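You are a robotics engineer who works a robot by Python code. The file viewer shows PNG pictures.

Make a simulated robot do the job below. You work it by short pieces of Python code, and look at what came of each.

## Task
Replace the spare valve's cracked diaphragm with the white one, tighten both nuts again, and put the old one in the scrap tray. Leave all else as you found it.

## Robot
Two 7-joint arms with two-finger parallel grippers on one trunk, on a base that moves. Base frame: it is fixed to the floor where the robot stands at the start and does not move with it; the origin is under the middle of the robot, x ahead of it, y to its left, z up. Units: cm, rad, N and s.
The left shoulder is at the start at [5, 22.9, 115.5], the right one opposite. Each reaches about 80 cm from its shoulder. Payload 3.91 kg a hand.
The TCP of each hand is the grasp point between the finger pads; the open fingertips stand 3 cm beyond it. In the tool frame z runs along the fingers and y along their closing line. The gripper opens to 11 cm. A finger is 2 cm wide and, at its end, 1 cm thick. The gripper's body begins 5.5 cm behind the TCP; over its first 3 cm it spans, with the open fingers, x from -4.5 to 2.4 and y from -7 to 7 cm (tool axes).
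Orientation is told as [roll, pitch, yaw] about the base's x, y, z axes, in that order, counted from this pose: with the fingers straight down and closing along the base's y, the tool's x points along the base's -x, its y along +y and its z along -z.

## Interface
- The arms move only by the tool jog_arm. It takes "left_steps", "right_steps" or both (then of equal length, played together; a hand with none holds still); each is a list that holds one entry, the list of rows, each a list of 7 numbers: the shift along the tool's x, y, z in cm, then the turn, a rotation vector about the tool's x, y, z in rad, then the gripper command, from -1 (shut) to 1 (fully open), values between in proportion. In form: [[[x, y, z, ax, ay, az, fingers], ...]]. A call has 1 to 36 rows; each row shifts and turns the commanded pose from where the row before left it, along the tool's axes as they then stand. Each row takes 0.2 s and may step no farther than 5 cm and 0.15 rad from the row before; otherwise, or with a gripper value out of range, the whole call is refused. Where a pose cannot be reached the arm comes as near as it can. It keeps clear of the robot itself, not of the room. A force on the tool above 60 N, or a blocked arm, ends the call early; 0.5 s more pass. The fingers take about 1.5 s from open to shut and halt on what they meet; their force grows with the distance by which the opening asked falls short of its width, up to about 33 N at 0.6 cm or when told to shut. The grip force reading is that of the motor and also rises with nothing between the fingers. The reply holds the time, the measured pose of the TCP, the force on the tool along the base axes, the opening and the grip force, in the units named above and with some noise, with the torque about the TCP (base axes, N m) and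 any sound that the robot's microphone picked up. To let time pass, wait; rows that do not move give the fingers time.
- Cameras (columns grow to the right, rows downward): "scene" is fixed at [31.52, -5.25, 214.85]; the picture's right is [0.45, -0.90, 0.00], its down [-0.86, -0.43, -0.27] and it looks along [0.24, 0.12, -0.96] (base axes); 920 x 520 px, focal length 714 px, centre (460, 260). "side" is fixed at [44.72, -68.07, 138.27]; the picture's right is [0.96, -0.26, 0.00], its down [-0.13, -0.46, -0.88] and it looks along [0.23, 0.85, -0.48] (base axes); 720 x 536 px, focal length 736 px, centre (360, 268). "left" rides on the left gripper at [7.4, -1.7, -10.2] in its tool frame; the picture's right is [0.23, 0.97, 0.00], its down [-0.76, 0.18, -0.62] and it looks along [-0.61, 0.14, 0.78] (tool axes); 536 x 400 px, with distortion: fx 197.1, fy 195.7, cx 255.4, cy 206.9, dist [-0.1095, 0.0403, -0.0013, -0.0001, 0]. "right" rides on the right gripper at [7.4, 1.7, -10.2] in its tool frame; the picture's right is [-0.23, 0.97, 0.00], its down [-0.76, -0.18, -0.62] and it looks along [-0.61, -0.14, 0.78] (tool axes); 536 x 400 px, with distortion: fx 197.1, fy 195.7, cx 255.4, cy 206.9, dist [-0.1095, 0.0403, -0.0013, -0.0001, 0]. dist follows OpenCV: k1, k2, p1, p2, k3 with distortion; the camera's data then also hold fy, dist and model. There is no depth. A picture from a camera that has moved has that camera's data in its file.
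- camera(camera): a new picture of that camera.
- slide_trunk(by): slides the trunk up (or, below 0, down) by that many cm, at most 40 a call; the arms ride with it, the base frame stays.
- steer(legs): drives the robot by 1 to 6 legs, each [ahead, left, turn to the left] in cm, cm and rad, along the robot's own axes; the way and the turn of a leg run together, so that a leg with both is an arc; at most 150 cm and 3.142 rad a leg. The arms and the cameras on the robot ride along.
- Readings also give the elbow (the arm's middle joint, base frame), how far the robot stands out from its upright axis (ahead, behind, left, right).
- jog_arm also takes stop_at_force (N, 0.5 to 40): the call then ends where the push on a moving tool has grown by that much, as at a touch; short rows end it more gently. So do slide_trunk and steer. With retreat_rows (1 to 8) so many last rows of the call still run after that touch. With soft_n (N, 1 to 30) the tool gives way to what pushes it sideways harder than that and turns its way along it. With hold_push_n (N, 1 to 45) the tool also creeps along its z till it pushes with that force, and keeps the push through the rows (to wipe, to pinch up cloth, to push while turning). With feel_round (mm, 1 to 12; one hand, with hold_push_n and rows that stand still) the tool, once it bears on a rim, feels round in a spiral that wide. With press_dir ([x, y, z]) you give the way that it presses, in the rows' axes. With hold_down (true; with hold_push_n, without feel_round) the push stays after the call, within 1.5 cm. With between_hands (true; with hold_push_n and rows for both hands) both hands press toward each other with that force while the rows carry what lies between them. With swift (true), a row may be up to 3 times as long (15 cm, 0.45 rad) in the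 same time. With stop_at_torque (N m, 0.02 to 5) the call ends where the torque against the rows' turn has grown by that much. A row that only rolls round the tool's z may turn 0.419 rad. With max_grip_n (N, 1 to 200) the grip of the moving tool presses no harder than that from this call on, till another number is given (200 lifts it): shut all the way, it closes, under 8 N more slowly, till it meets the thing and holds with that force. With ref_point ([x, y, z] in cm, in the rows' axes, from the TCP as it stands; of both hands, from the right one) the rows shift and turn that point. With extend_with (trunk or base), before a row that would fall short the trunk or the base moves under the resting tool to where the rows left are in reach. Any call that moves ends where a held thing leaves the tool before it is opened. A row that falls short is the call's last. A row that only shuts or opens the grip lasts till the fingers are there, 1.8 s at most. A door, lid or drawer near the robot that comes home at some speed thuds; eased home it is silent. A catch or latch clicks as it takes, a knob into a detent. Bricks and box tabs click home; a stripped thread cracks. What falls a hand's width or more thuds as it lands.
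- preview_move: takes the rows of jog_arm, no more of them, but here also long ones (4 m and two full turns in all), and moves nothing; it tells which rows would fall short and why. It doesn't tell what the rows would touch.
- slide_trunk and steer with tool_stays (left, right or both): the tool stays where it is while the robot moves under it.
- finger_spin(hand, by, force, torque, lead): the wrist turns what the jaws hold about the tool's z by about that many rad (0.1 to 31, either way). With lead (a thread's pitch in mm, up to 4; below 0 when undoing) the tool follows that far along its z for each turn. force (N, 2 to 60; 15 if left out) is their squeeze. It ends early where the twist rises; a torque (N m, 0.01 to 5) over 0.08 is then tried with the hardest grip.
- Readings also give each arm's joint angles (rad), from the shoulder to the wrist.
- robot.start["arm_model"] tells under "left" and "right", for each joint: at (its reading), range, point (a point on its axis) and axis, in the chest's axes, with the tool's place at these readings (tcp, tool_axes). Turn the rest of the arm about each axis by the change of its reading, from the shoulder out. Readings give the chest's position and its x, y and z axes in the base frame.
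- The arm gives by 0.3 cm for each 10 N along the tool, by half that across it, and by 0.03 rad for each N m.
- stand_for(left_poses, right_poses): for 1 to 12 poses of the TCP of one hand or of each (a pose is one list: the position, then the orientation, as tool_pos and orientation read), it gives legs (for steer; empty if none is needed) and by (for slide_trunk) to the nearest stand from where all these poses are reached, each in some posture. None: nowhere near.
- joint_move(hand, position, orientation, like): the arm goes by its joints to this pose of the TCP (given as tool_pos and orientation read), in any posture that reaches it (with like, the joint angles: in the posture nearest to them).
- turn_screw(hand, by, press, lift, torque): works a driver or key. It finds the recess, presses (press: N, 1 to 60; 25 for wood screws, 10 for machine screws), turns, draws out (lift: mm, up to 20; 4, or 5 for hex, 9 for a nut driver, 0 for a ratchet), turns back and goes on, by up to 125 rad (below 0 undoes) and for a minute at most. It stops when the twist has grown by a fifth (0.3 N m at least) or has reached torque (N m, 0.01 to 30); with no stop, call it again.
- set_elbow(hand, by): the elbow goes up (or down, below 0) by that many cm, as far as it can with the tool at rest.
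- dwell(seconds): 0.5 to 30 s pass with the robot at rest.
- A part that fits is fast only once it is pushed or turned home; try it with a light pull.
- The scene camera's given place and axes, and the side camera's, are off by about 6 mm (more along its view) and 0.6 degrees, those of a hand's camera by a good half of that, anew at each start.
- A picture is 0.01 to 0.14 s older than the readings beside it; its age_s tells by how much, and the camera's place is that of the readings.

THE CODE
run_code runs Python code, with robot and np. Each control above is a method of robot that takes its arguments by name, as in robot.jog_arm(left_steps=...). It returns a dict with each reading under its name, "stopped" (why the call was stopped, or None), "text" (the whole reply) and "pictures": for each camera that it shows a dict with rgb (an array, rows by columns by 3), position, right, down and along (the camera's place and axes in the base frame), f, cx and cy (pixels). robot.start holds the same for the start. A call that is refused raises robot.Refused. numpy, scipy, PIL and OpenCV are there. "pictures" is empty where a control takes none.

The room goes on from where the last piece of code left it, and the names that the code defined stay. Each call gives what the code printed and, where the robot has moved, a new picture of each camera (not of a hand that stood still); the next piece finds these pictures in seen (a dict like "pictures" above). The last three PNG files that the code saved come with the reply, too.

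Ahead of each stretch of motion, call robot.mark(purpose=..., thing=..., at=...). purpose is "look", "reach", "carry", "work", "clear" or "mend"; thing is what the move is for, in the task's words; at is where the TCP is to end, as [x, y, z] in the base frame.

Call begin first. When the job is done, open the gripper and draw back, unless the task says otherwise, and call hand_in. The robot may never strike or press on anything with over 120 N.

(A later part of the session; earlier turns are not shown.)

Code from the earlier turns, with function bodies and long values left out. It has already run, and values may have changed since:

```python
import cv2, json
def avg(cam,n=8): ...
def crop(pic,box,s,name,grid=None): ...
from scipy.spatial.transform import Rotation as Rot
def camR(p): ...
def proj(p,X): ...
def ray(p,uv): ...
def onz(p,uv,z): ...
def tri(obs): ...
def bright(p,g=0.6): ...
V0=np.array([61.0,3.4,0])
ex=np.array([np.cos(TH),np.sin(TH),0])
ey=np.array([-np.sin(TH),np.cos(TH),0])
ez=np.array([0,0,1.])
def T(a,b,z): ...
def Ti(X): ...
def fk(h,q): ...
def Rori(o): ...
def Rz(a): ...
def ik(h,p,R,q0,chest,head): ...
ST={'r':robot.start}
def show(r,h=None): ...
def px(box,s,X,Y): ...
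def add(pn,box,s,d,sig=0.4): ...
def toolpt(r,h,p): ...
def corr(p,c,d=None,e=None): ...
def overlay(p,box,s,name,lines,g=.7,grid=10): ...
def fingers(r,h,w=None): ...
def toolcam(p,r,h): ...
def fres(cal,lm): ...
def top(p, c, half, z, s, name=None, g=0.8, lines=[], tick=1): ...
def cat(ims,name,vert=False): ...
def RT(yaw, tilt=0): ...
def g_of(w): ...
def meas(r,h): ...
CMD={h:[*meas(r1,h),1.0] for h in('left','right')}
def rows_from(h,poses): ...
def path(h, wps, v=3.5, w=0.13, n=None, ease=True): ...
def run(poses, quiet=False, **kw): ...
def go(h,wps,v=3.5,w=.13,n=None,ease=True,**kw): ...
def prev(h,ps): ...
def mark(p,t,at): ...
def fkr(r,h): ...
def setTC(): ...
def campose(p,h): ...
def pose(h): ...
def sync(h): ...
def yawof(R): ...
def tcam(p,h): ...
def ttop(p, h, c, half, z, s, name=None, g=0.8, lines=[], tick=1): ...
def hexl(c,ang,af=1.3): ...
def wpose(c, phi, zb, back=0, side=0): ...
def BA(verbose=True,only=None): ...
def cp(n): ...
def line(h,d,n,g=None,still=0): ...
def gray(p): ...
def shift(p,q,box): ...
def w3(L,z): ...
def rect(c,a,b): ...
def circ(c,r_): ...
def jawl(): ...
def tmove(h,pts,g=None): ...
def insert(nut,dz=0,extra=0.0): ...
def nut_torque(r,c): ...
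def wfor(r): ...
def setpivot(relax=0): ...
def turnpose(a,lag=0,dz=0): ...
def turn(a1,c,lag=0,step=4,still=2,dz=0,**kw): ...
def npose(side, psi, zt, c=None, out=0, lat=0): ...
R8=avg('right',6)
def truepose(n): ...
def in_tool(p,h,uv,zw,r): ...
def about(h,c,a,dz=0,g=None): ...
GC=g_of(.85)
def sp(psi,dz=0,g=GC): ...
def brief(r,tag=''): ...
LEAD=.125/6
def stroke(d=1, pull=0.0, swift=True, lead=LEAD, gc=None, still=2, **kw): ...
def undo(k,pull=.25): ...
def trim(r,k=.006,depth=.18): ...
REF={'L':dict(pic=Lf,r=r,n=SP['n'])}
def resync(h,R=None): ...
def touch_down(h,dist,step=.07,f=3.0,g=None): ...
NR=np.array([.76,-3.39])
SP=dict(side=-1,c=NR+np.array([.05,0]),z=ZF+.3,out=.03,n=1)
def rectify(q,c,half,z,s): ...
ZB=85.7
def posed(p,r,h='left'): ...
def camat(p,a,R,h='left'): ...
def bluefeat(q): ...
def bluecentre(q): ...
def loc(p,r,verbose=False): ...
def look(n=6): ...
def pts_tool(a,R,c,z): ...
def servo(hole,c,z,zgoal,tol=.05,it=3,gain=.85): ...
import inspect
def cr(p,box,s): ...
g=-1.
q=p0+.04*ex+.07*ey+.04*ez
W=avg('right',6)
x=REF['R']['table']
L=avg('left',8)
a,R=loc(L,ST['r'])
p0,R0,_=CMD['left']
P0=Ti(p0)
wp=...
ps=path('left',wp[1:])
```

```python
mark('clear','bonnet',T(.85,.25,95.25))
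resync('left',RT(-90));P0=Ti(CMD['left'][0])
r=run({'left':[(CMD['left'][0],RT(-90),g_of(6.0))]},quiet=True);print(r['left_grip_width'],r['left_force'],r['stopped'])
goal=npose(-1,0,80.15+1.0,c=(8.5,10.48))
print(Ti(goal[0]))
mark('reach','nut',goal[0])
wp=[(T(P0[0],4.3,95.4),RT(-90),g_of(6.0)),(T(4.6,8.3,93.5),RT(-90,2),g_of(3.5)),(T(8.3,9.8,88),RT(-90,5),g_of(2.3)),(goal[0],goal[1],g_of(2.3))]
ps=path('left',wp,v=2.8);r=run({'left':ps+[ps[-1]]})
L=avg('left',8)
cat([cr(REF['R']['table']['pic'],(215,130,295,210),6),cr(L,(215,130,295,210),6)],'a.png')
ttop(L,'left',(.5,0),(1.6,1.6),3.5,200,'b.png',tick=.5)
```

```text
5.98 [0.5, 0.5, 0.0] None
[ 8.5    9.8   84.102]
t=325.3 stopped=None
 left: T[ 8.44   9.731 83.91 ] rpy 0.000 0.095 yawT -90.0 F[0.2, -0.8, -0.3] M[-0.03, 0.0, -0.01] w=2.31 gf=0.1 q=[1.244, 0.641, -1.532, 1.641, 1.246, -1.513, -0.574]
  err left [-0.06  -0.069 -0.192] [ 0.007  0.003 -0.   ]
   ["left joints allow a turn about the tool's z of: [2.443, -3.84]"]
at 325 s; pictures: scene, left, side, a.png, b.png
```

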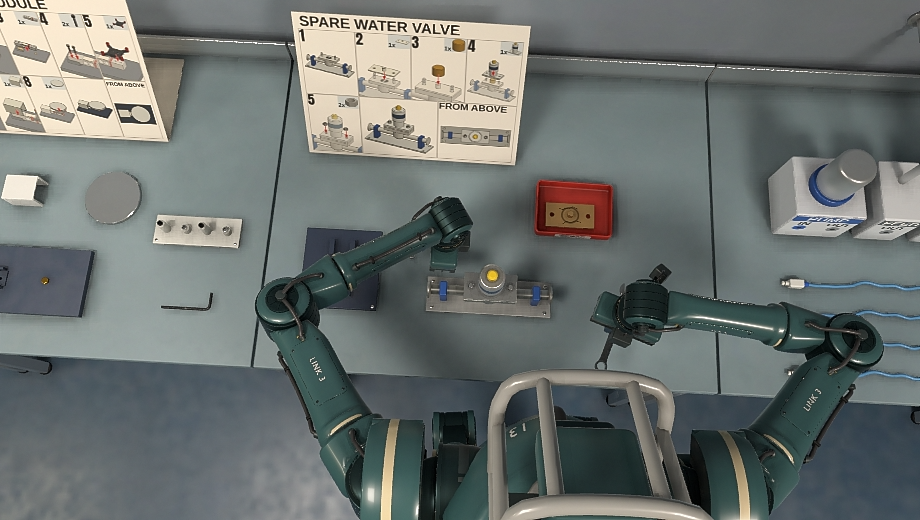

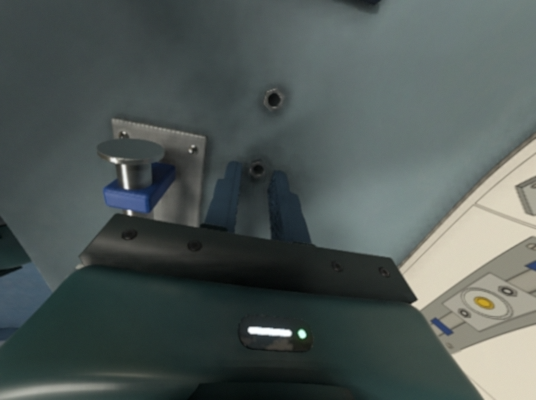

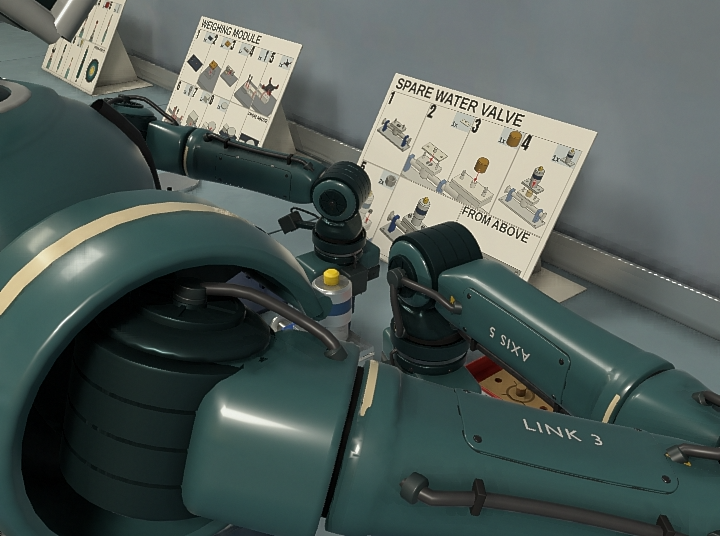

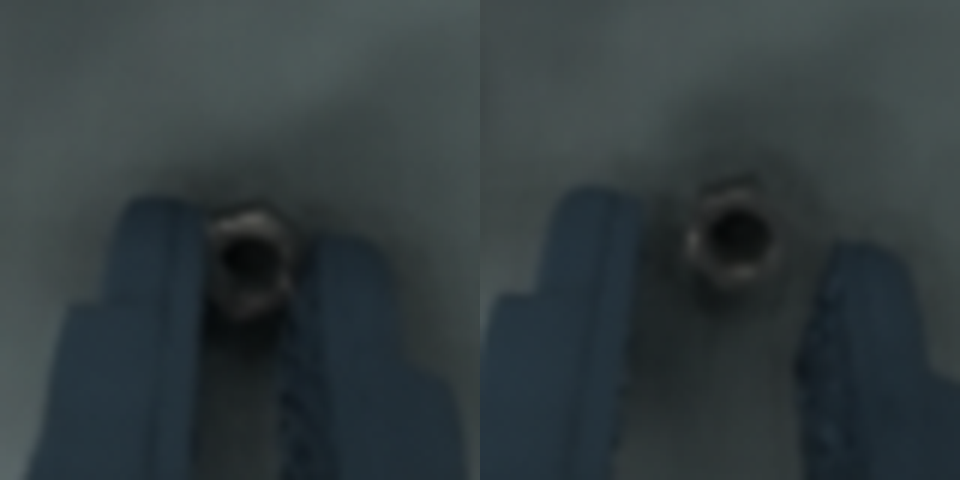

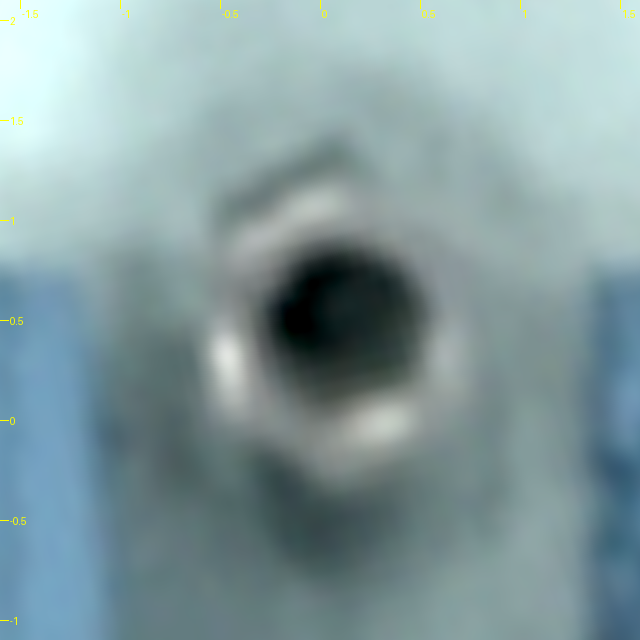

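```python
def nutw(p,r,uv,zw):
    a,R=posed(p,r);q=camat(p,a,R);v=ray(q,uv);X=q['position']+v*(zw-q['position'][2])/v[2];return Ti(X),R.T@(X-a),Ti(a)
def dark(p,uv,rad=3.2):
    g=cv2.GaussianBlur(gray(p),(0,0),1.0);u,v=uv
    for i in range(5):
        yy,xx=np.mgrid[int(v)-6:int(v)+8,int(u)-6:int(u)+8];s=g[yy,xx];m=np.hypot(xx-u,yy-v)<rad+1.5
        w=np.clip(np.percentile(s[m],70)-s,0,None)*m;u,v=(w*xx).sum()/w.sum(),(w*yy).sum()/w.sum()
    return np.array([u,v])
u0=dark(REF['R']['table']['pic'],(256,173));u1=dark(L,(258,169));print(u0,u1)
A=nutw(REF['R']['table']['pic'],REF['R']['table']['r'],u0,80.6);B=nutw(L,ST['r'],u1,80.6);print(A,B)
d=(B[0]-B[2])-(A[0]-A[2]);print('shift',d)
```

```text
[255.5   172.966] [257.11  168.416]
(array([ 8.472, 10.608, 80.6  ]), array([ 0.567, -0.076,  2.618]), array([ 8.553,  9.819, 83.16 ])) (array([ 8.498, 10.655, 80.6  ]), array([0.591, 0.046, 3.366]), array([ 8.451,  9.748, 83.895]))
shift [ 0.127  0.118 -0.735]
at 325 s; pictures: none, as the robot has not moved
```

```python
mark('reach','nut',T(8.57,9.93,83.14))
resync('left',RT(-90,5));print(Ti(CMD['left'][0]))
g0=T(8.57,9.93,83.15);p0=CMD['left'][0]
ps=[(p0+(g0-p0)*np.array([min(1,2*s),min(1,2*s),s]),RT(-90,5),g_of(2.3)) for s in (.3,.6,.85,1)]
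r=run({'left':ps+[ps[-1]]},stop_at_force=3)
if not r['stopped']:
    r=run({'left':[(CMD['left'][0],RT(-90,5),GC)]*3},max_grip_n=200)
L=avg('left',8)
cat([cr(REF['R']['table']['pic'],(215,130,295,210),6),cr(L,(215,130,295,210),6)],'a.png')
print(dark(L,(255,174)))
```

```text
[ 8.448  9.743 83.899]
t=326.5 stopped=None
 left: T[ 8.555  9.944 83.31 ] rpy 0.002 0.095 yawT -90.0 F[-0.3, -0.3, 0.3] M[0.0, -0.01, 0.0] w=2.31 gf=0.1 q=[1.236, 0.639, -1.536, 1.625, 1.237, -1.499, -0.586]
  err left [-0.015  0.014  0.16 ] [ 0.008  0.001 -0.001]
   ["left joints allow a turn about the tool's z of: [2.443, -4.014]"]
t=327.7 stopped=None
 left: T[ 8.56  9.93 83.3 ] rpy 0.002 0.095 yawT -90.0 F[0.4, 0.3, -0.5] M[-0.02, -0.04, 0.0] w=1.24 gf=17.9 q=[1.236, 0.639, -1.536, 1.625, 1.237, -1.499, -0.586]
  err left [-0.01  0.    0.15] [ 0.008  0.001 -0.001]
   ["left joints allow a turn about the tool's z of: [2.443, -4.014]"]
[255.504 173.924]
at 328 s; pictures: scene, left, side, a.png
```

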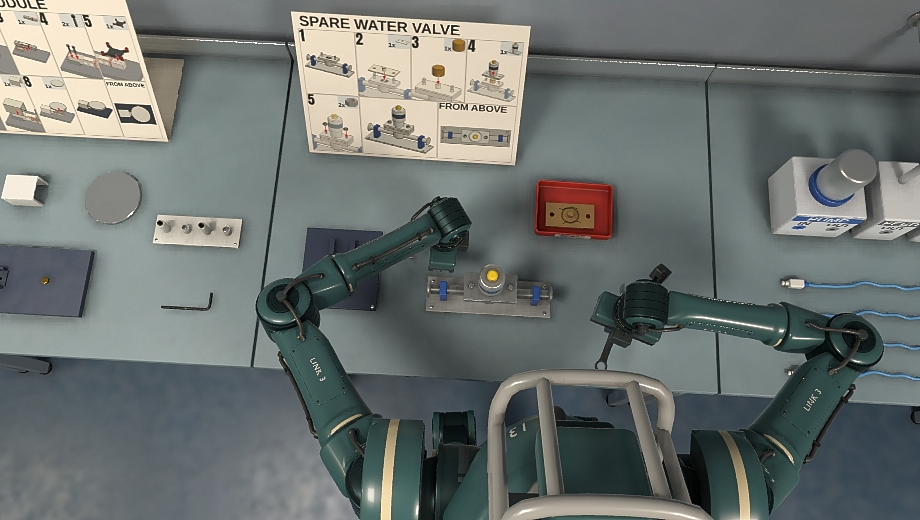

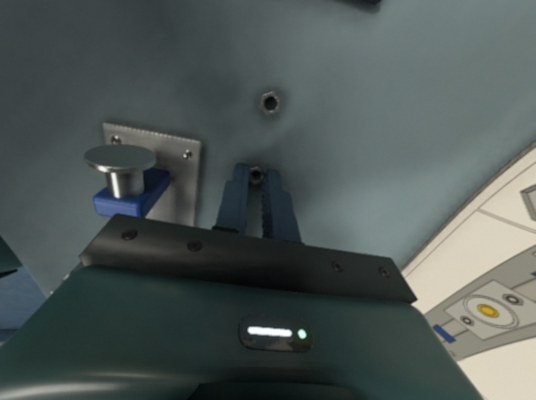

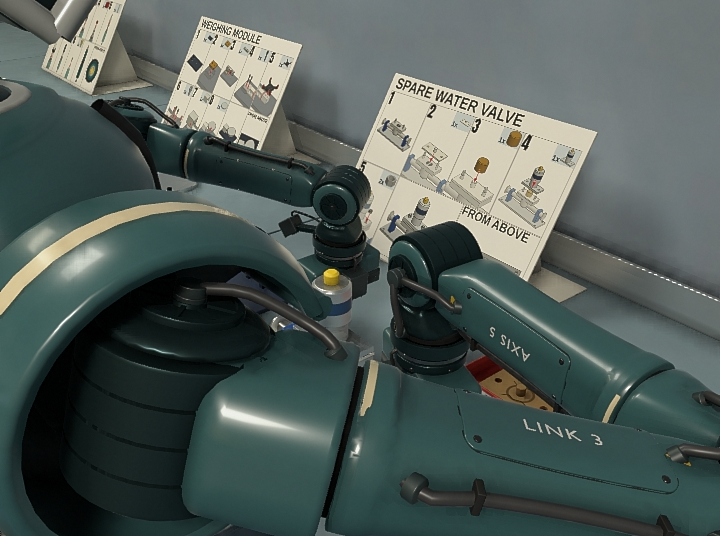

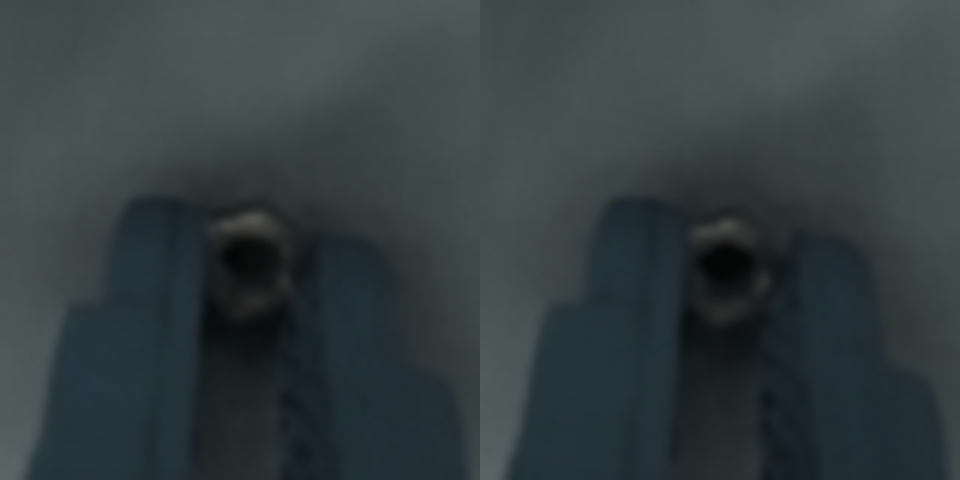

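```python
uN=dark(L,(255,174));NT=nutw(L,ST['r'],uN,80.6)[1];print('nut top in tool',NT);Rg=posed(L,ST['r'])[1]
up_t=Rg.T@ez;print('nut axis in tool',up_t)
for kk,pk in (('r','pic'),('rup','up')):
    a,R=posed(REF['R'][pk],REF['R'][kk]);print(kk,Ti(a),Ti(a+R@A[1]))
resync('left',RT(-90,5));TL=5.3
Rn=RT(-60,TL);goal=T(NR[0],NR[1]+.0,90.85)-Rn@NT;print(Ti(goal))
P0=Ti(CMD['left'][0])
wp=[(T(P0[0],P0[1]-.3,86.5),RT(-90,TL),GC),(T(8.5,5.5,92.6),RT(-86,TL),GC),(T(8,-.5,94),RT(-76,TL),GC),(T(4.6,-5.6,94),RT(-64,TL),GC),(T(1.7,-4.8,93.75),Rn,GC),(goal,Rn,GC)]
ps=path('left',wp,v=2.4);prev('left',ps)
def clear(ps):
    m=[]
    for p,R,g in ps:
        pts=np.array([p+R@np.array([x,y,z]) for x in(-1,1) for y in np.linspace(-2.7,2.7,7) for z in(3,0,-3)]);q=np.array([Ti(x) for x in pts])
        m.append((round(np.hypot(q[:,0]-.75,q[:,1]-.2).min()-2.25,1),round(q[:,2].min(),1)))
    return m
print(clear(ps))
```

```text
nut top in tool [ 0.411 -0.039  2.761]
nut axis in tool [ 0.095  0.002 -0.995]
r [ 1.193 -4.051 92.616] [ 0.726 -3.405 90.057]
rup [ 1.082 -4.057 93.609] [ 0.616 -3.405 91.052]
[ 1.126 -3.946 93.561]
every row is in reach
[(np.float64(7.7), np.float64(81.4)), (np.float64(7.4), np.float64(83.7)), (np.float64(6.6), np.float64(86.0)), (np.float64(5.4), np.float64(88.1)), (np.float64(4.2), np.float64(89.5)), (np.float64(3.2), np.float64(90.3)), (np.float64(2.5), np.float64(90.8)), (np.float64(2.0), np.float64(90.9)), (np.float64(2.5), np.float64(90.9)), (np.float64(3.5), np.float64(90.9)), (np.float64(2.4), np.float64(90.8)), (np.float64(1.1), np.float64(90.6)), (np.float64(0.3), np.float64(90.5))]
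at 328 s; pictures: scene, side
```

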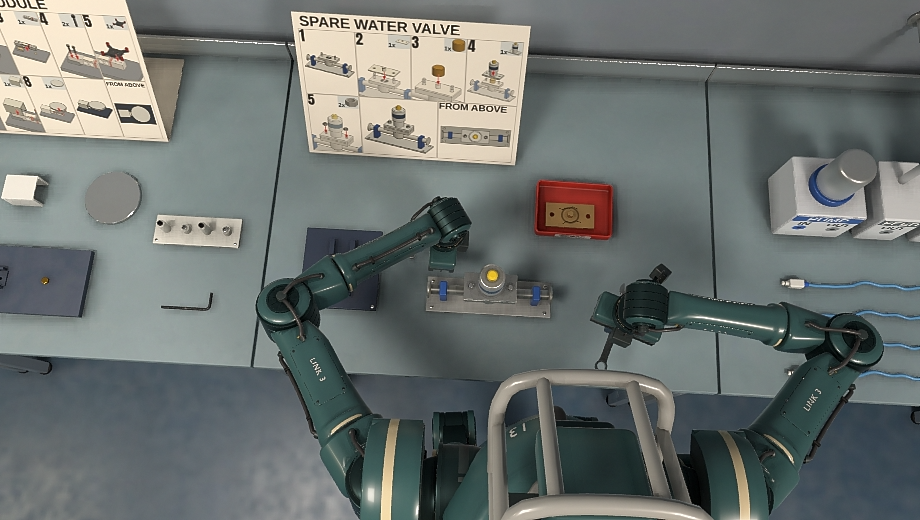

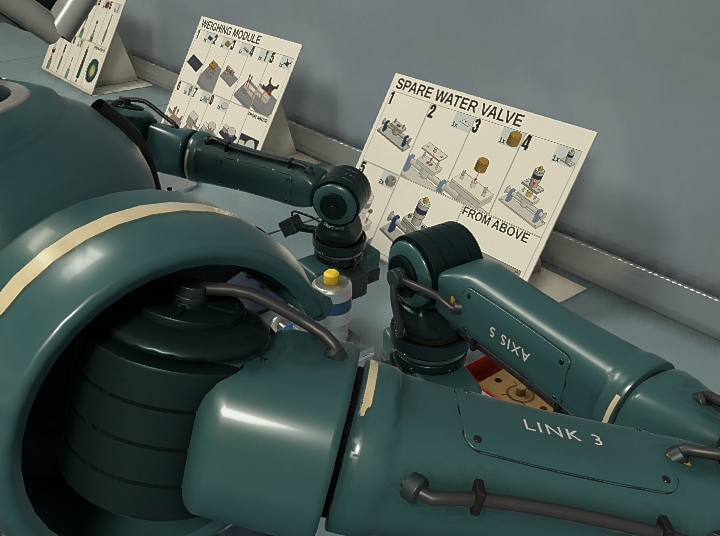

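```python
mark('carry','nut',goal)
ps=path('left',wp,v=2.0);r=run({'left':ps+[ps[-1]]})
L=avg('left',8);W=avg('right',6)
cat([cr(REF['R']['up'],(205,130,295,220),5.5),cr(L,(205,130,295,220),5.5)],'a.png')
cat([cr(W,(0,180,110,300),5),cr(R8,(0,180,110,300),5)],'b.png')
a,R=posed(L,r);print('nut at',Ti(a+R@NT))
```

```text
t=331.1 stopped=None
 left: T[ 1.022 -3.945 93.29 ] rpy -0.003 0.094 yawT -59.9 F[0.1, -0.8, 0.2] M[-0.01, 0.01, -0.03] w=1.24 gf=17.8 q=[1.342, 0.347, -1.428, 1.803, 1.412, -1.77, 0.367]
  err left [-0.104  0.001 -0.271] [-0.002  0.003  0.002]
   ["left joints allow a turn about the tool's z of: [3.316, -2.618]"]
nut at [ 0.6   -3.379 90.595]
at 331 s; pictures: scene, left, side, a.png, b.png
```

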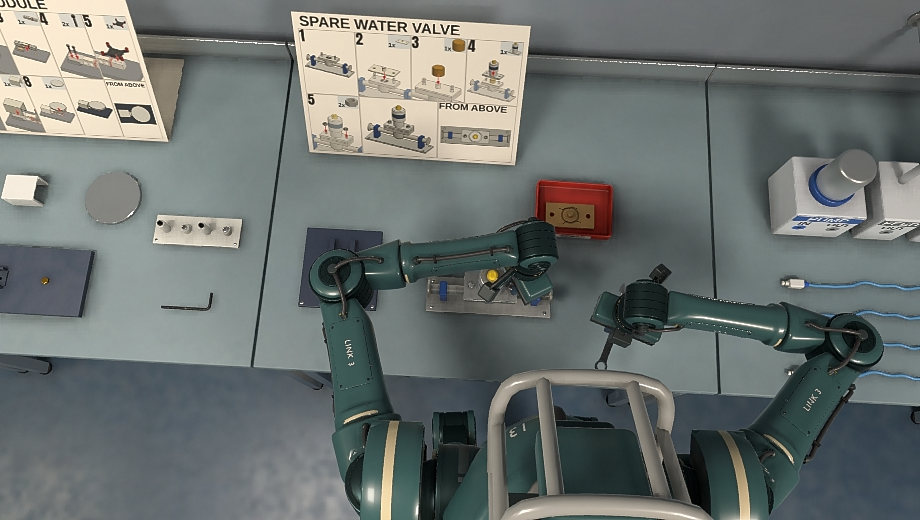

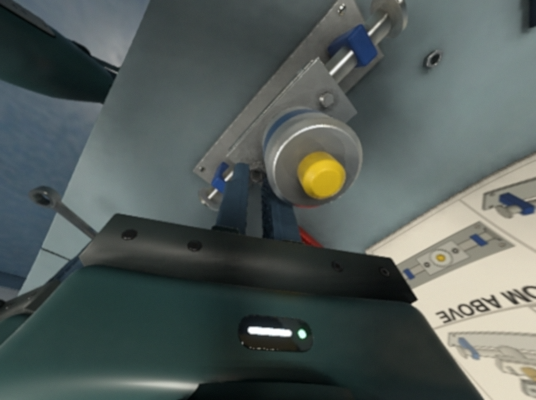

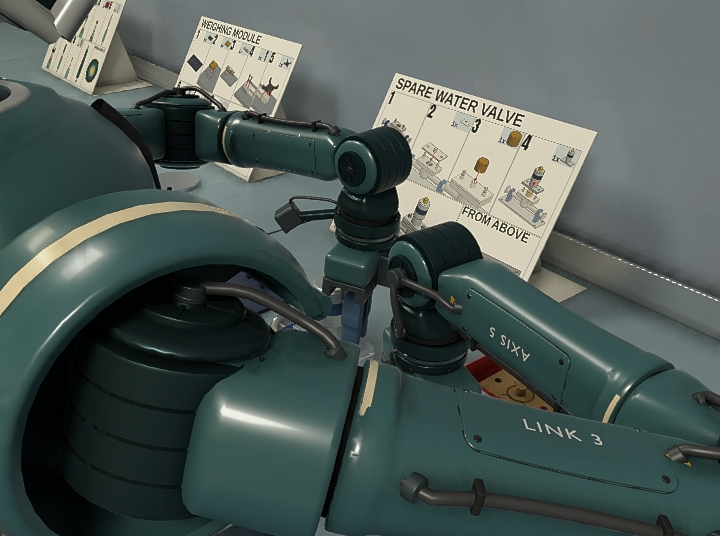

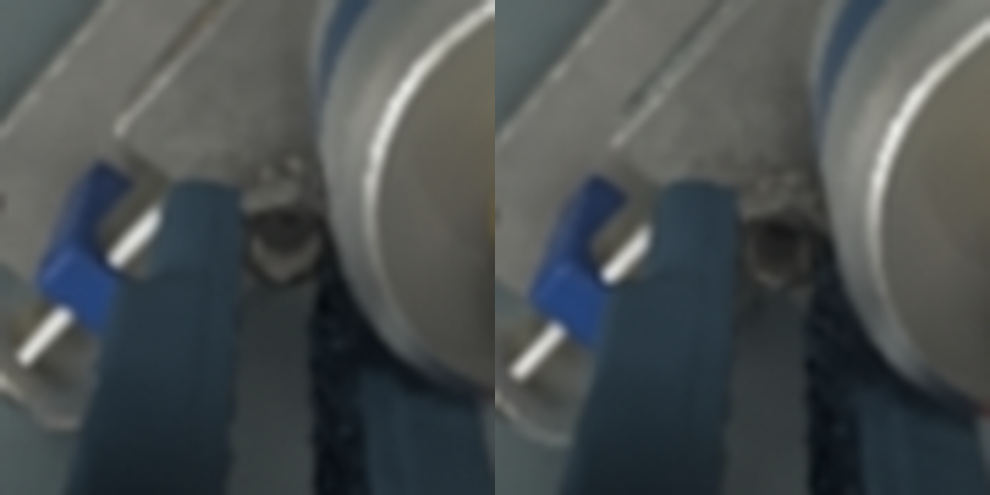

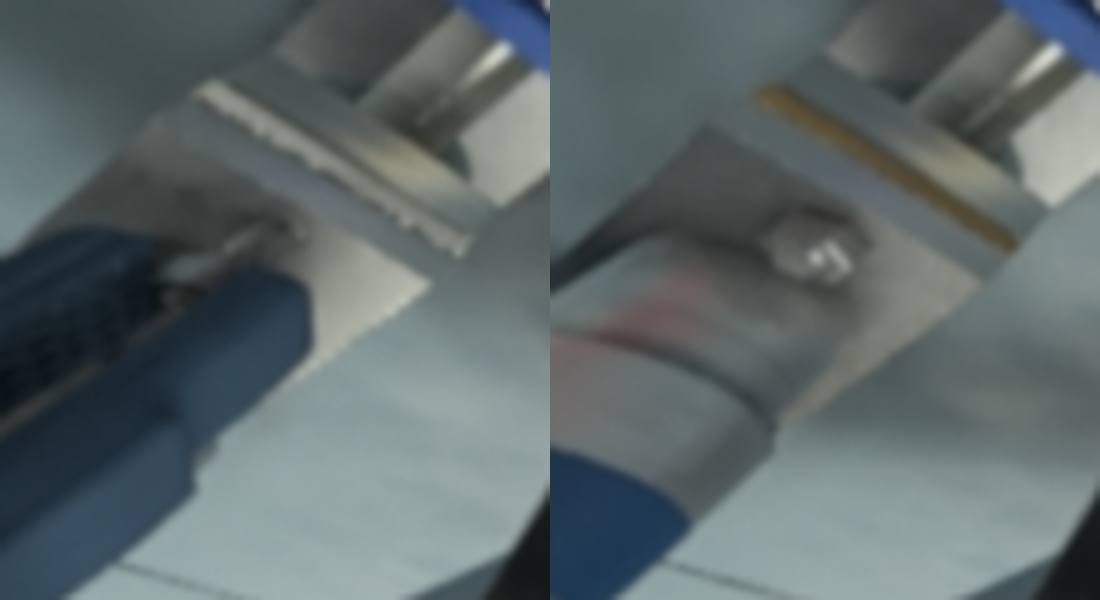

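```python
from scipy.optimize import least_squares
def relloc(p0,r0,p1,r1,feats,h=8,verbose=True):
    a0,R0=posed(p0,r0);a1,R1=posed(p1,r1);q0=camat(p0,a0,R0);q1=camat(p1,a1,R1);X=[];U=[]
    A=gray(p0);B=gray(p1);A=A-cv2.GaussianBlur(A,(0,0),3);B=B-cv2.GaussianBlur(B,(0,0),3)
    for u,v,z in feats:
        def bp(uv):
            d=ray(q0,uv);return q0['position']+d*(z-q0['position'][2])/d[2]
        yy,xx=np.mgrid[v-h:v+h+1,u-h:u+h+1];P=np.array([bp((x,y)) for x,y in zip(xx.ravel(),yy.ravel())]);uv=proj(q1,P).reshape(2*h+1,2*h+1,2).astype(np.float32)
        t=A[v-h:v+h+1,u-h:u+h+1];best=(-2,0,0)
        for s,rg in((.5,2.5),(.1,.5)):
            c0=best[1:]
            for du in np.arange(-rg,rg+.01,s)+c0[0]:
                for dv in np.arange(-rg,rg+.01,s)+c0[1]:
                    w=cv2.remap(B,uv[...,0]+np.float32(du),uv[...,1]+np.float32(dv),cv2.INTER_CUBIC);c=np.corrcoef(w.ravel(),t.ravel())[0,1]
                    if c>best[0]: best=(c,du,dv)
        if verbose: print((u,v),np.round(best,2))
        if best[0]>.8: X.append(bp((u,v)));U.append(uv[h,h]+best[1:])
    X=np.array(X);U=np.array(U)
    f=lambda x:np.r_[((proj(camat(p1,a1+x[:3],Rot.from_rotvec(x[3:]).as_matrix()@R1),X)-U)/.2).ravel(),x[:3]/.1,x[3:]/.003]
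    s=least_squares(f,np.zeros(6),loss='soft_l1');x=s.x
    if verbose: print('corr',Ti(V0+x[:3]).round(3),x[3:].round(4),'res',(.2*np.abs(s.fun[:-6])).max().round(2))
    return a1+x[:3],Rot.from_rotvec(x[3:]).as_matrix()@R1
crop(REF['R']['pic'],(170,0,430,240),3.6,'a.png',grid=20)
```

```text
at 331 s; pictures: a.png
```

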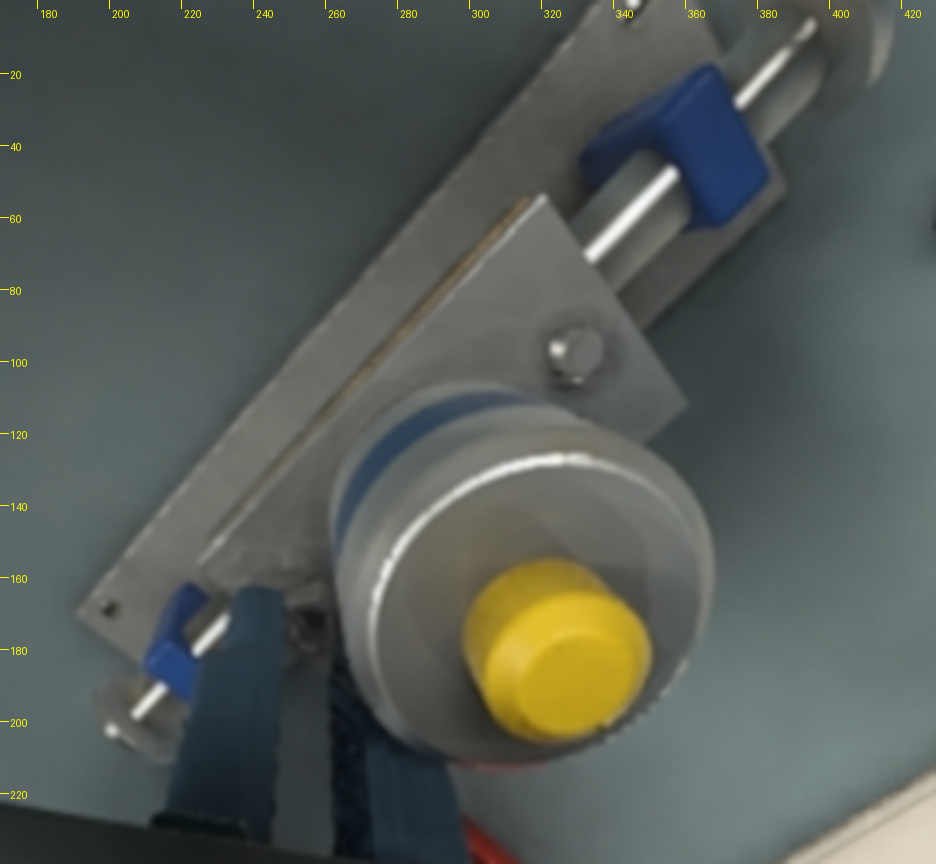

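```python
print(ZB)
FR=[(330,98,89.3),(366,21,ZB),(368,58,ZB),(380,48,ZB),(213,184,ZB),(197,169,80.8),(357,111,88.6),(320,57,88.6),(384,52,80.8),(326,203,97.3),(345,178,97.1)]
a,R=relloc(REF['R']['pic'],REF['R']['r'],L,ST['r'],FR[:9],h=7)
a0,R0=posed(REF['R']['pic'],REF['R']['r'])
u0=dark(REF['R']['pic'],(256,173));u1=dark(L,(255,174));print(u0,u1)
n0=nutw(REF['R']['pic'],REF['R']['r'],u0,Ti(a0+R0@A[1])[2])
print('ref nut',n0[0],'now',Ti(a+R@NT),'tcp',Ti(a))
```

```text
85.7
(330, 98) [ 0.95 -0.1  -1.3 ]
(366, 21) [ 0.95 -0.2  -1.8 ]
(368, 58) [ 0.99 -0.1  -1.5 ]
(380, 48) [ 0.92  0.2  -1.8 ]
(213, 184) [ 0.98 -0.8  -0.3 ]
(197, 169) [ 0.94 -0.4  -0.3 ]
(357, 111) [ 0.98  0.8  -1.9 ]
(320, 57) [ 0.89  0.6  -2.8 ]
(384, 52) [ 0.9 -0.7 -1.1]
corr [ 0.073 -0.115 -0.069] [ 0.007  0.001 -0.001] res 0.73
[256.951 172.281] [256.695 172.852]
ref nut [ 0.766 -3.29  90.057] now [ 0.678 -3.475 90.529] tcp [ 1.048 -4.053 93.235]
at 331 s; pictures: none, as the robot has not moved
```

```python
resync('left',RT(-60,TL));p0=CMD['left'][0].copy();print(Ti(p0))
q=p0+.09*ex+.05*ey
mark('carry','nut',q-.85*ez)
ps=[(q-ez*d,RT(-60,TL),GC) for d in (.05,.12,.25,.37,.5,.62,.74,.86,.96,1.05,1.05)]
r=run({'left':ps},stop_at_force=4)
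L=avg('left',8);W=avg('right',6)
cat([cr(REF['R']['pic'],(205,130,295,220),5.5),cr(L,(205,130,295,220),5.5)],'a.png')
a,R=relloc(REF['R']['pic'],REF['R']['r'],L,r,FR[:6]+FR[8:9],h=7,verbose=False);print('nut at',Ti(a+R@NT),'by reading',Ti(posed(L,r)[0]+R@NT))
```

```text
[ 0.989 -3.94  93.3  ]
t=333.2 stopped=stopped in row 8 (left hand): the force on the tool changed by as much as was asked; the commanded pose now lies on the row's line, as far along as the tool got
 left: T[ 1.175 -3.968 92.97 ] rpy 0.007 0.094 yawT -59.9 F[0.2, -0.4, 0.2] M[0.0, 0.0, 0.02] w=1.24 gf=18.2 q=[1.337, 0.347, -1.435, 1.799, 1.396, -1.763, 0.363]
  err left [ 0.096 -0.078  0.72 ] [ 0.006 -0.003  0.001]
   ["left joints allow a turn about the tool's z of: [3.316, -2.618]", "stopped in row 8 (left hand): the force on the tool changed by as much as was asked; the commanded pose now lies on the row's line, as far along as the tool got"]
nut at [ 0.889 -3.429 90.168] by reading [ 0.837 -3.382 90.223]
at 333 s; pictures: scene, left, side, a.png
```

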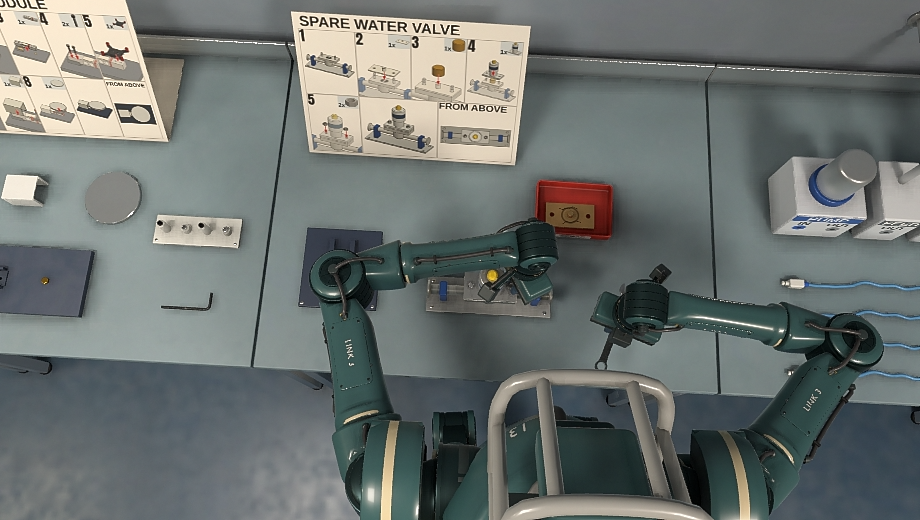

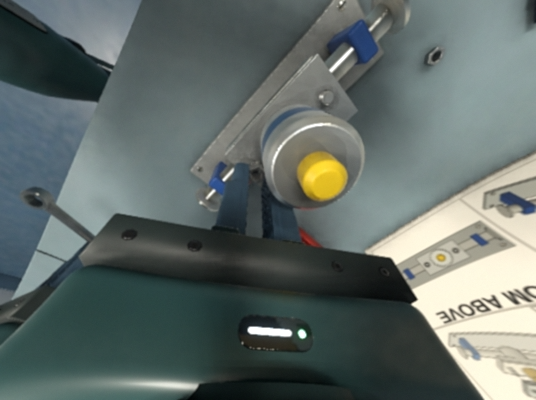

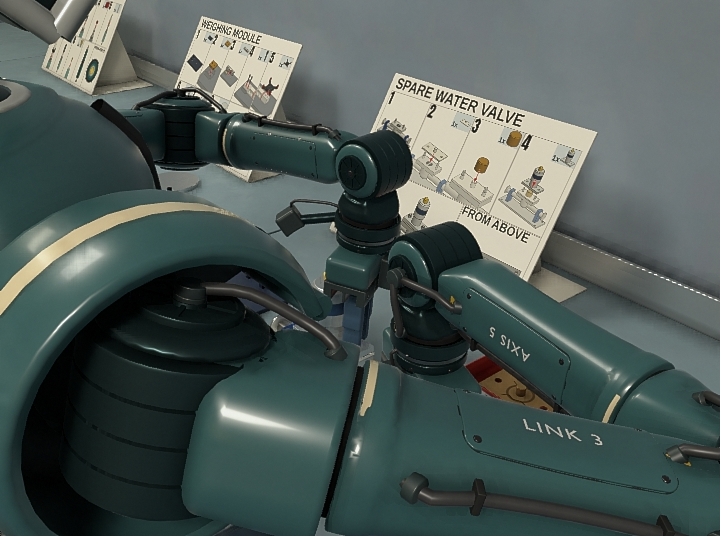

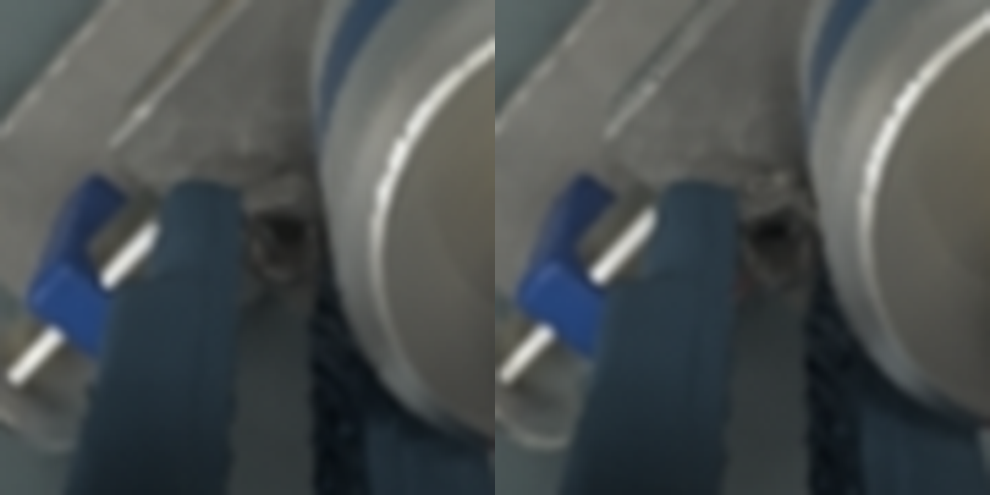

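```python
a1,R1=posed(L,ST['r']);CMD['left']=[a1,R1,GC];Rn=RT(-60,TL)
nutp=a1+R1@NT
# keep the nut's place as the reference while the tool is set upright again
q=nutp-.11*ex+.01*ey-Rn@NT
ps=[(q-ez*d,Rn,GC) for d in (-.04,-.04,.06,.16,.26,.36,.46,.56,.64,.64)]
r=run({'left':ps},stop_at_force=4)
L=avg('left',8)
cat([cr(REF['R']['pic'],(205,130,295,220),5.5),cr(L,(205,130,295,220),5.5)],'a.png')
a,R=relloc(REF['R']['pic'],REF['R']['r'],L,r,FR[:6]+FR[8:9],h=7,verbose=False);print('nut at',Ti(a+R@NT),'by reading',Ti(posed(L,r)[0]+R@NT))
```

```text
t=335.7 stopped=stopped in row 10 (left hand): the force on the tool changed by as much as was asked; the commanded pose now lies on the row's line, as far along as the tool got
 left: T[ 1.02  -3.824 92.5  ] rpy -0.001 0.098 yawT -59.8 F[-0.1, 0.6, 0.2] M[0.02, 0.03, 0.0] w=1.24 gf=17.5 q=[1.33, 0.349, -1.436, 1.798, 1.396, -1.761, 0.358]
  err left [-0.071  0.106  0.206] [0.002 0.005 0.003]
   ["left joints allow a turn about the tool's z of: [3.316, -2.618]", "stopped in row 10 (left hand): the force on the tool changed by as much as was asked; the commanded pose now lies on the row's line, as far along as the tool got"]
nut at [ 0.767 -3.322 89.787] by reading [ 0.673 -3.262 89.82 ]
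at 336 s; pictures: scene, left, side, a.png
```

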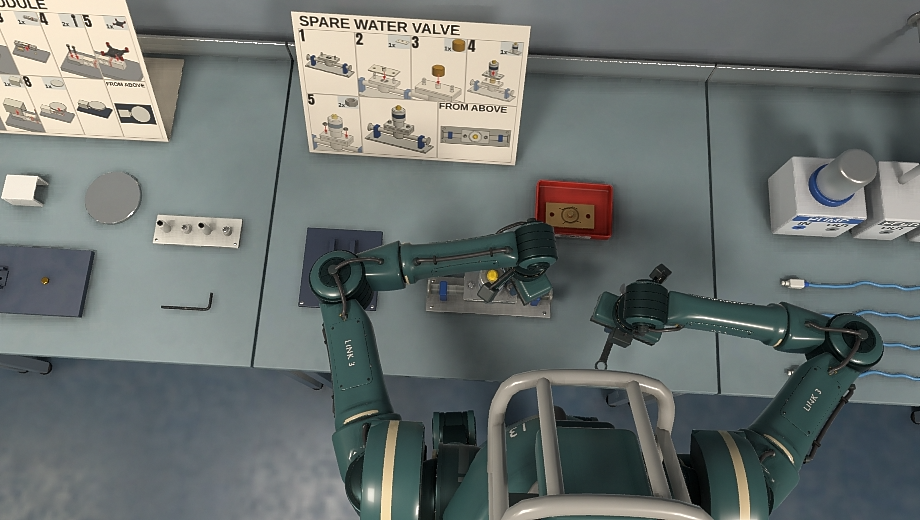

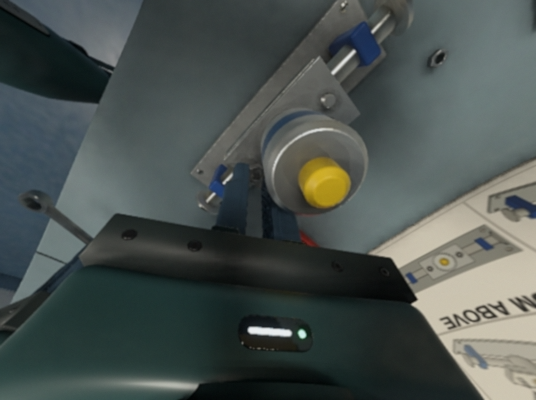

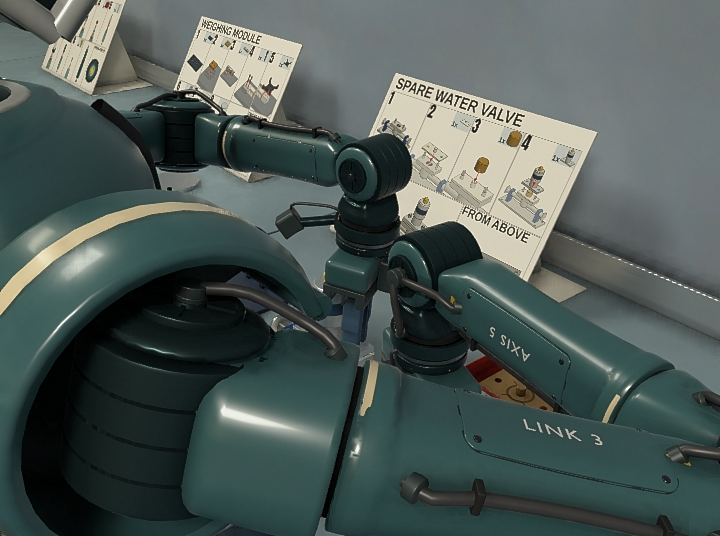

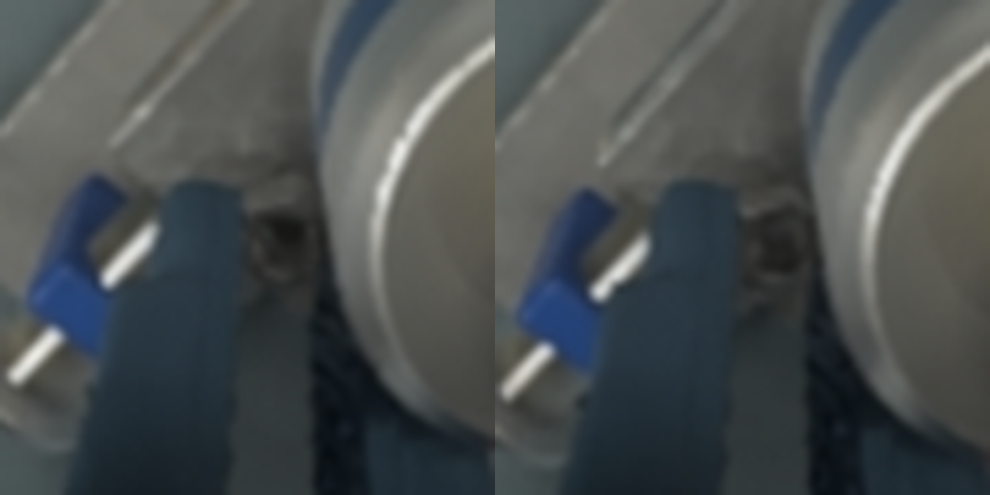

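```python
a1,R1=posed(L,ST['r']);CMD['left']=[a1,R1,GC]
tip=Ti(a1+R1@np.array([.42,0,3.0]));print('tip',tip)
SP.update(side=-1,c=tip[:2].copy(),z=tip[2],out=0,n=25)
mark('work','nut',sp(-30)[0])
ps=[sp(30,-.12),sp(30,-.12)]+[sp(a,-.12-LEAD*(i+1)/8) for i,a in enumerate(np.linspace(30,-30,9)[1:])];ps+=[ps[-1]]*3
r=run({'left':ps},quiet=True,stop_at_torque=.15);SP['z']-=LEAD;SP['n']-=1;brief(r,'first')
L=avg('left',8);cat([cr(L,(205,130,295,220),5.5),cr(avg('right',6),(0,180,110,300),4.1)],'a.png')
```

```text
tip [ 0.69  -3.215 89.582]
first t=338.3 psi=-30.2 F=(5.0,0.2,3.3) Mz=0.0 w=1.25 gf=17.1 z=92.48 e=[ 0.16 -0.01  0.09] wr=1.25
at 338 s; pictures: scene, left, side, a.png
```

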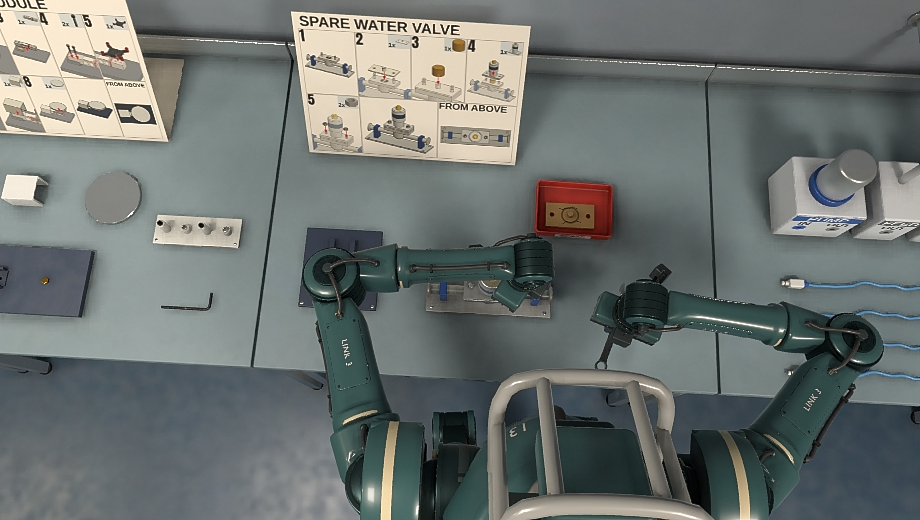

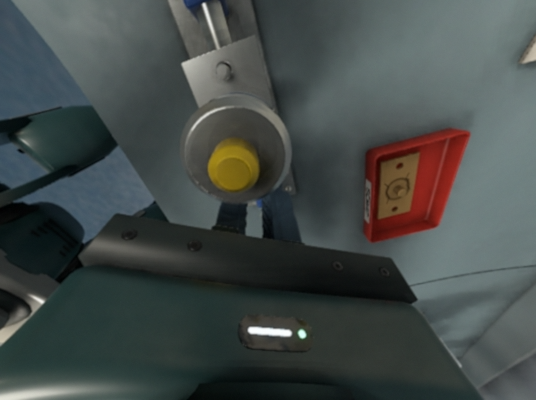

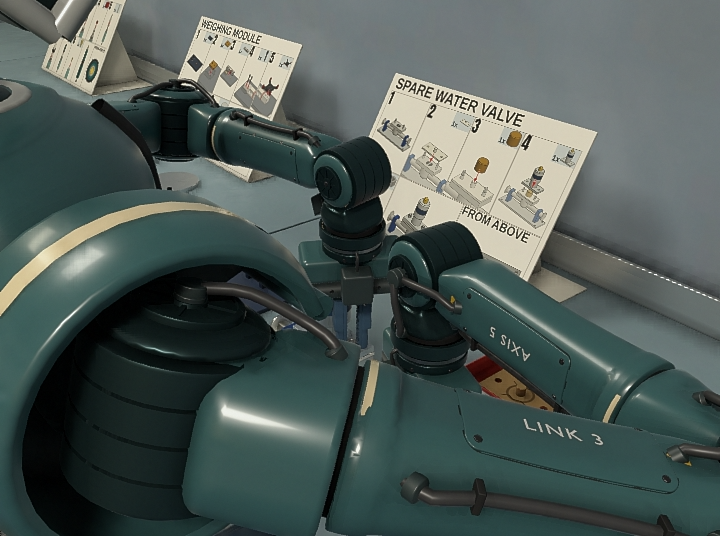

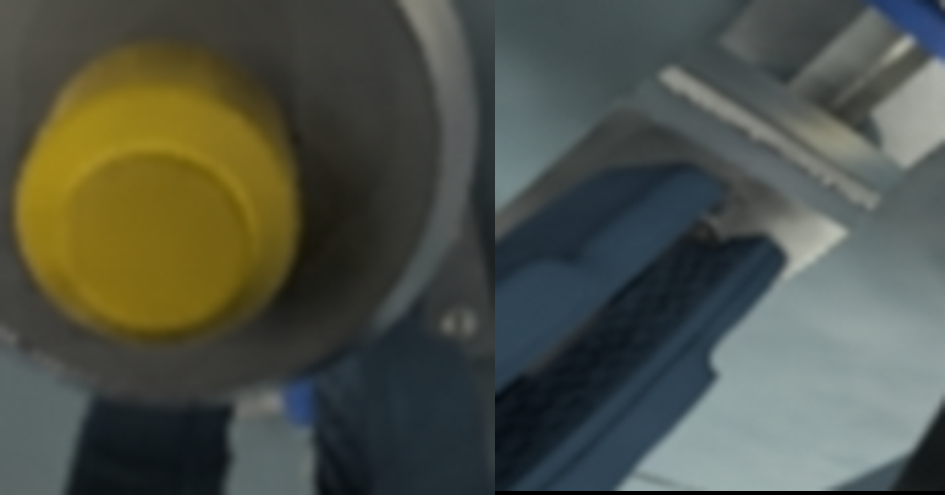

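```python
SP['c']=SP['c']+np.array([.07,-.03]);SP['z']=89.42
for i in range(2):
    r=stroke(-1,-.1,still=3)
    if r['stopped']: break
    trim(r)
if not r['stopped']:
    p,R,g=CMD['left']
    r=run({'left':[(p+.15*ez,R,g)]+[(p+.3*ez,R,g)]*4},quiet=True);brief(r,'pull')
print(SP)
```

```text
n=23 t=342.1 psi=-30.0 F=(0.1,-1.5,3.8) Mz=0.01 w=1.24 gf=20.1 z=92.45 e=[ 0.09 -0.02  0.2 ] wr=1.25 
n=22 t=345.9 psi=-30.0 F=(-0.5,-1.6,0.3) Mz=-0.03 w=1.25 gf=17.4 z=92.29 e=[ 0.14 -0.03  0.13] wr=1.25 
pull t=347.0 psi=-29.9 F=(-0.6,-0.9,-6.2) Mz=-0.03 w=1.25 gf=17.4 z=92.29 e=[ 0.15 -0.03 -0.17] wr=1.25 
{'side': -1, 'c': array([ 0.758, -3.264]), 'z': np.float64(89.28395000000002), 'out': np.float64(0.07949887686726316), 'n': 22, 'x': -0.31}
at 347 s; pictures: scene, side
```

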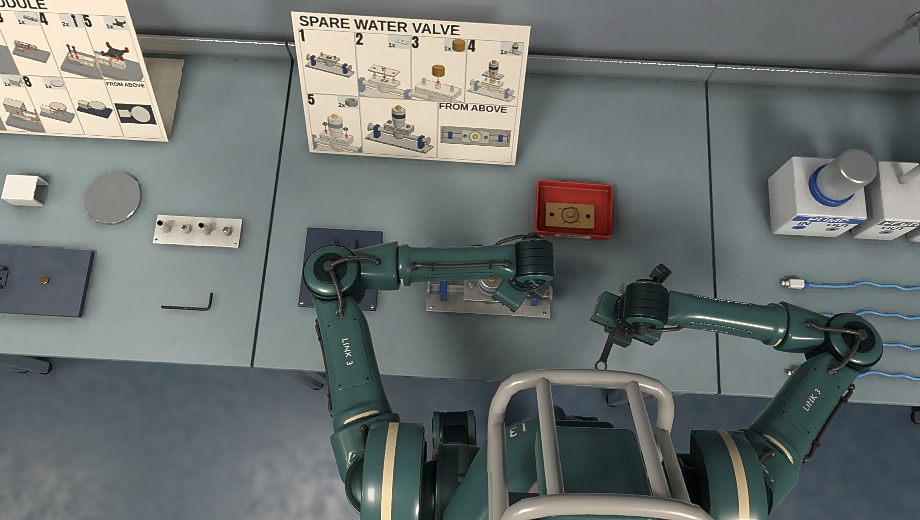

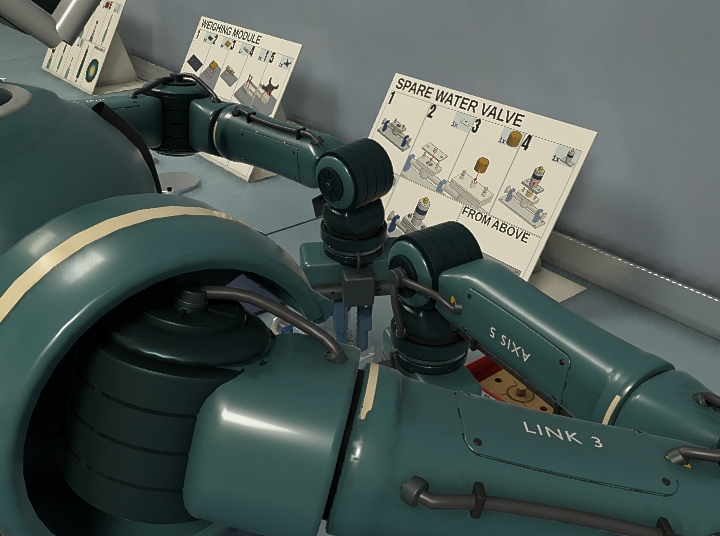

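```python
def doup(k,depth=.2,**kw):
    for i in range(k):
        r=stroke(-1,0.,still=2,**kw)
        if r['stopped'] or abs(r['left_torque'][2])>.09 or not 1.15<r['left_grip_width']<1.3: return r
        trim(r,depth=depth)
    return r
mark('work','nut',sp(-30)[0])
r=doup(10);print(SP)
```

```text
n=21 t=350.8 psi=-30.0 F=(5.1,-0.3,-0.5) Mz=0.0 w=1.24 gf=19.8 z=92.27 e=[0.24 0.03 0.05] wr=1.25 
n=20 t=354.4 psi=-30.2 F=(1.8,-2.0,-0.5) Mz=0.0 w=1.25 gf=17.1 z=92.22 e=[0.12 0.07 0.04] wr=1.25 
n=19 t=357.9 psi=-30.3 F=(0.6,-1.4,2.5) Mz=-0.02 w=1.24 gf=19.9 z=92.42 e=[0.11 0.07 0.27] wr=1.25 
n=18 t=361.1 psi=-30.2 F=(-1.9,-2.1,1.2) Mz=0.02 w=1.24 gf=19.3 z=92.17 e=[ 0.   -0.1   0.11] wr=1.25 
n=17 t=364.6 psi=-30.2 F=(0.9,-0.3,-0.2) Mz=-0.04 w=1.24 gf=19.6 z=92.16 e=[0.11 0.05 0.13] wr=1.25 
n=16 t=368.0 psi=-29.9 F=(-0.3,0.3,-0.4) Mz=-0.01 w=1.25 gf=20.1 z=92.07 e=[ 0.08 -0.01  0.07] wr=1.25 
n=15 t=371.2 psi=-30.2 F=(-3.1,-3.3,2.2) Mz=0.02 w=1.25 gf=18.2 z=92.06 e=[ 0.06 -0.05  0.06] wr=1.25 
n=14 t=375.0 psi=-30.3 F=(-0.1,-2.9,0.1) Mz=0.0 w=1.24 gf=22.2 z=92.03 e=[0.08 0.02 0.04] wr=1.25 
n=13 t=378.2 psi=-30.0 F=(0.8,2.5,0.2) Mz=0.01 w=1.25 gf=19.3 z=92.01 e=[0.17 0.05 0.03] wr=1.25 
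n=12 t=381.6 psi=-30.3 F=(1.3,-4.1,-1.2) Mz=-0.02 w=1.25 gf=17.0 z=91.98 e=[0.04 0.03 0.  ] wr=1.25 
{'side': -1, 'c': array([ 0.788, -3.345]), 'z': np.float64(89.04400000000005), 'out': np.float64(0.16234634615391516), 'n': 12, 'x': -0.49}
at 382 s; pictures: scene, left, side
```

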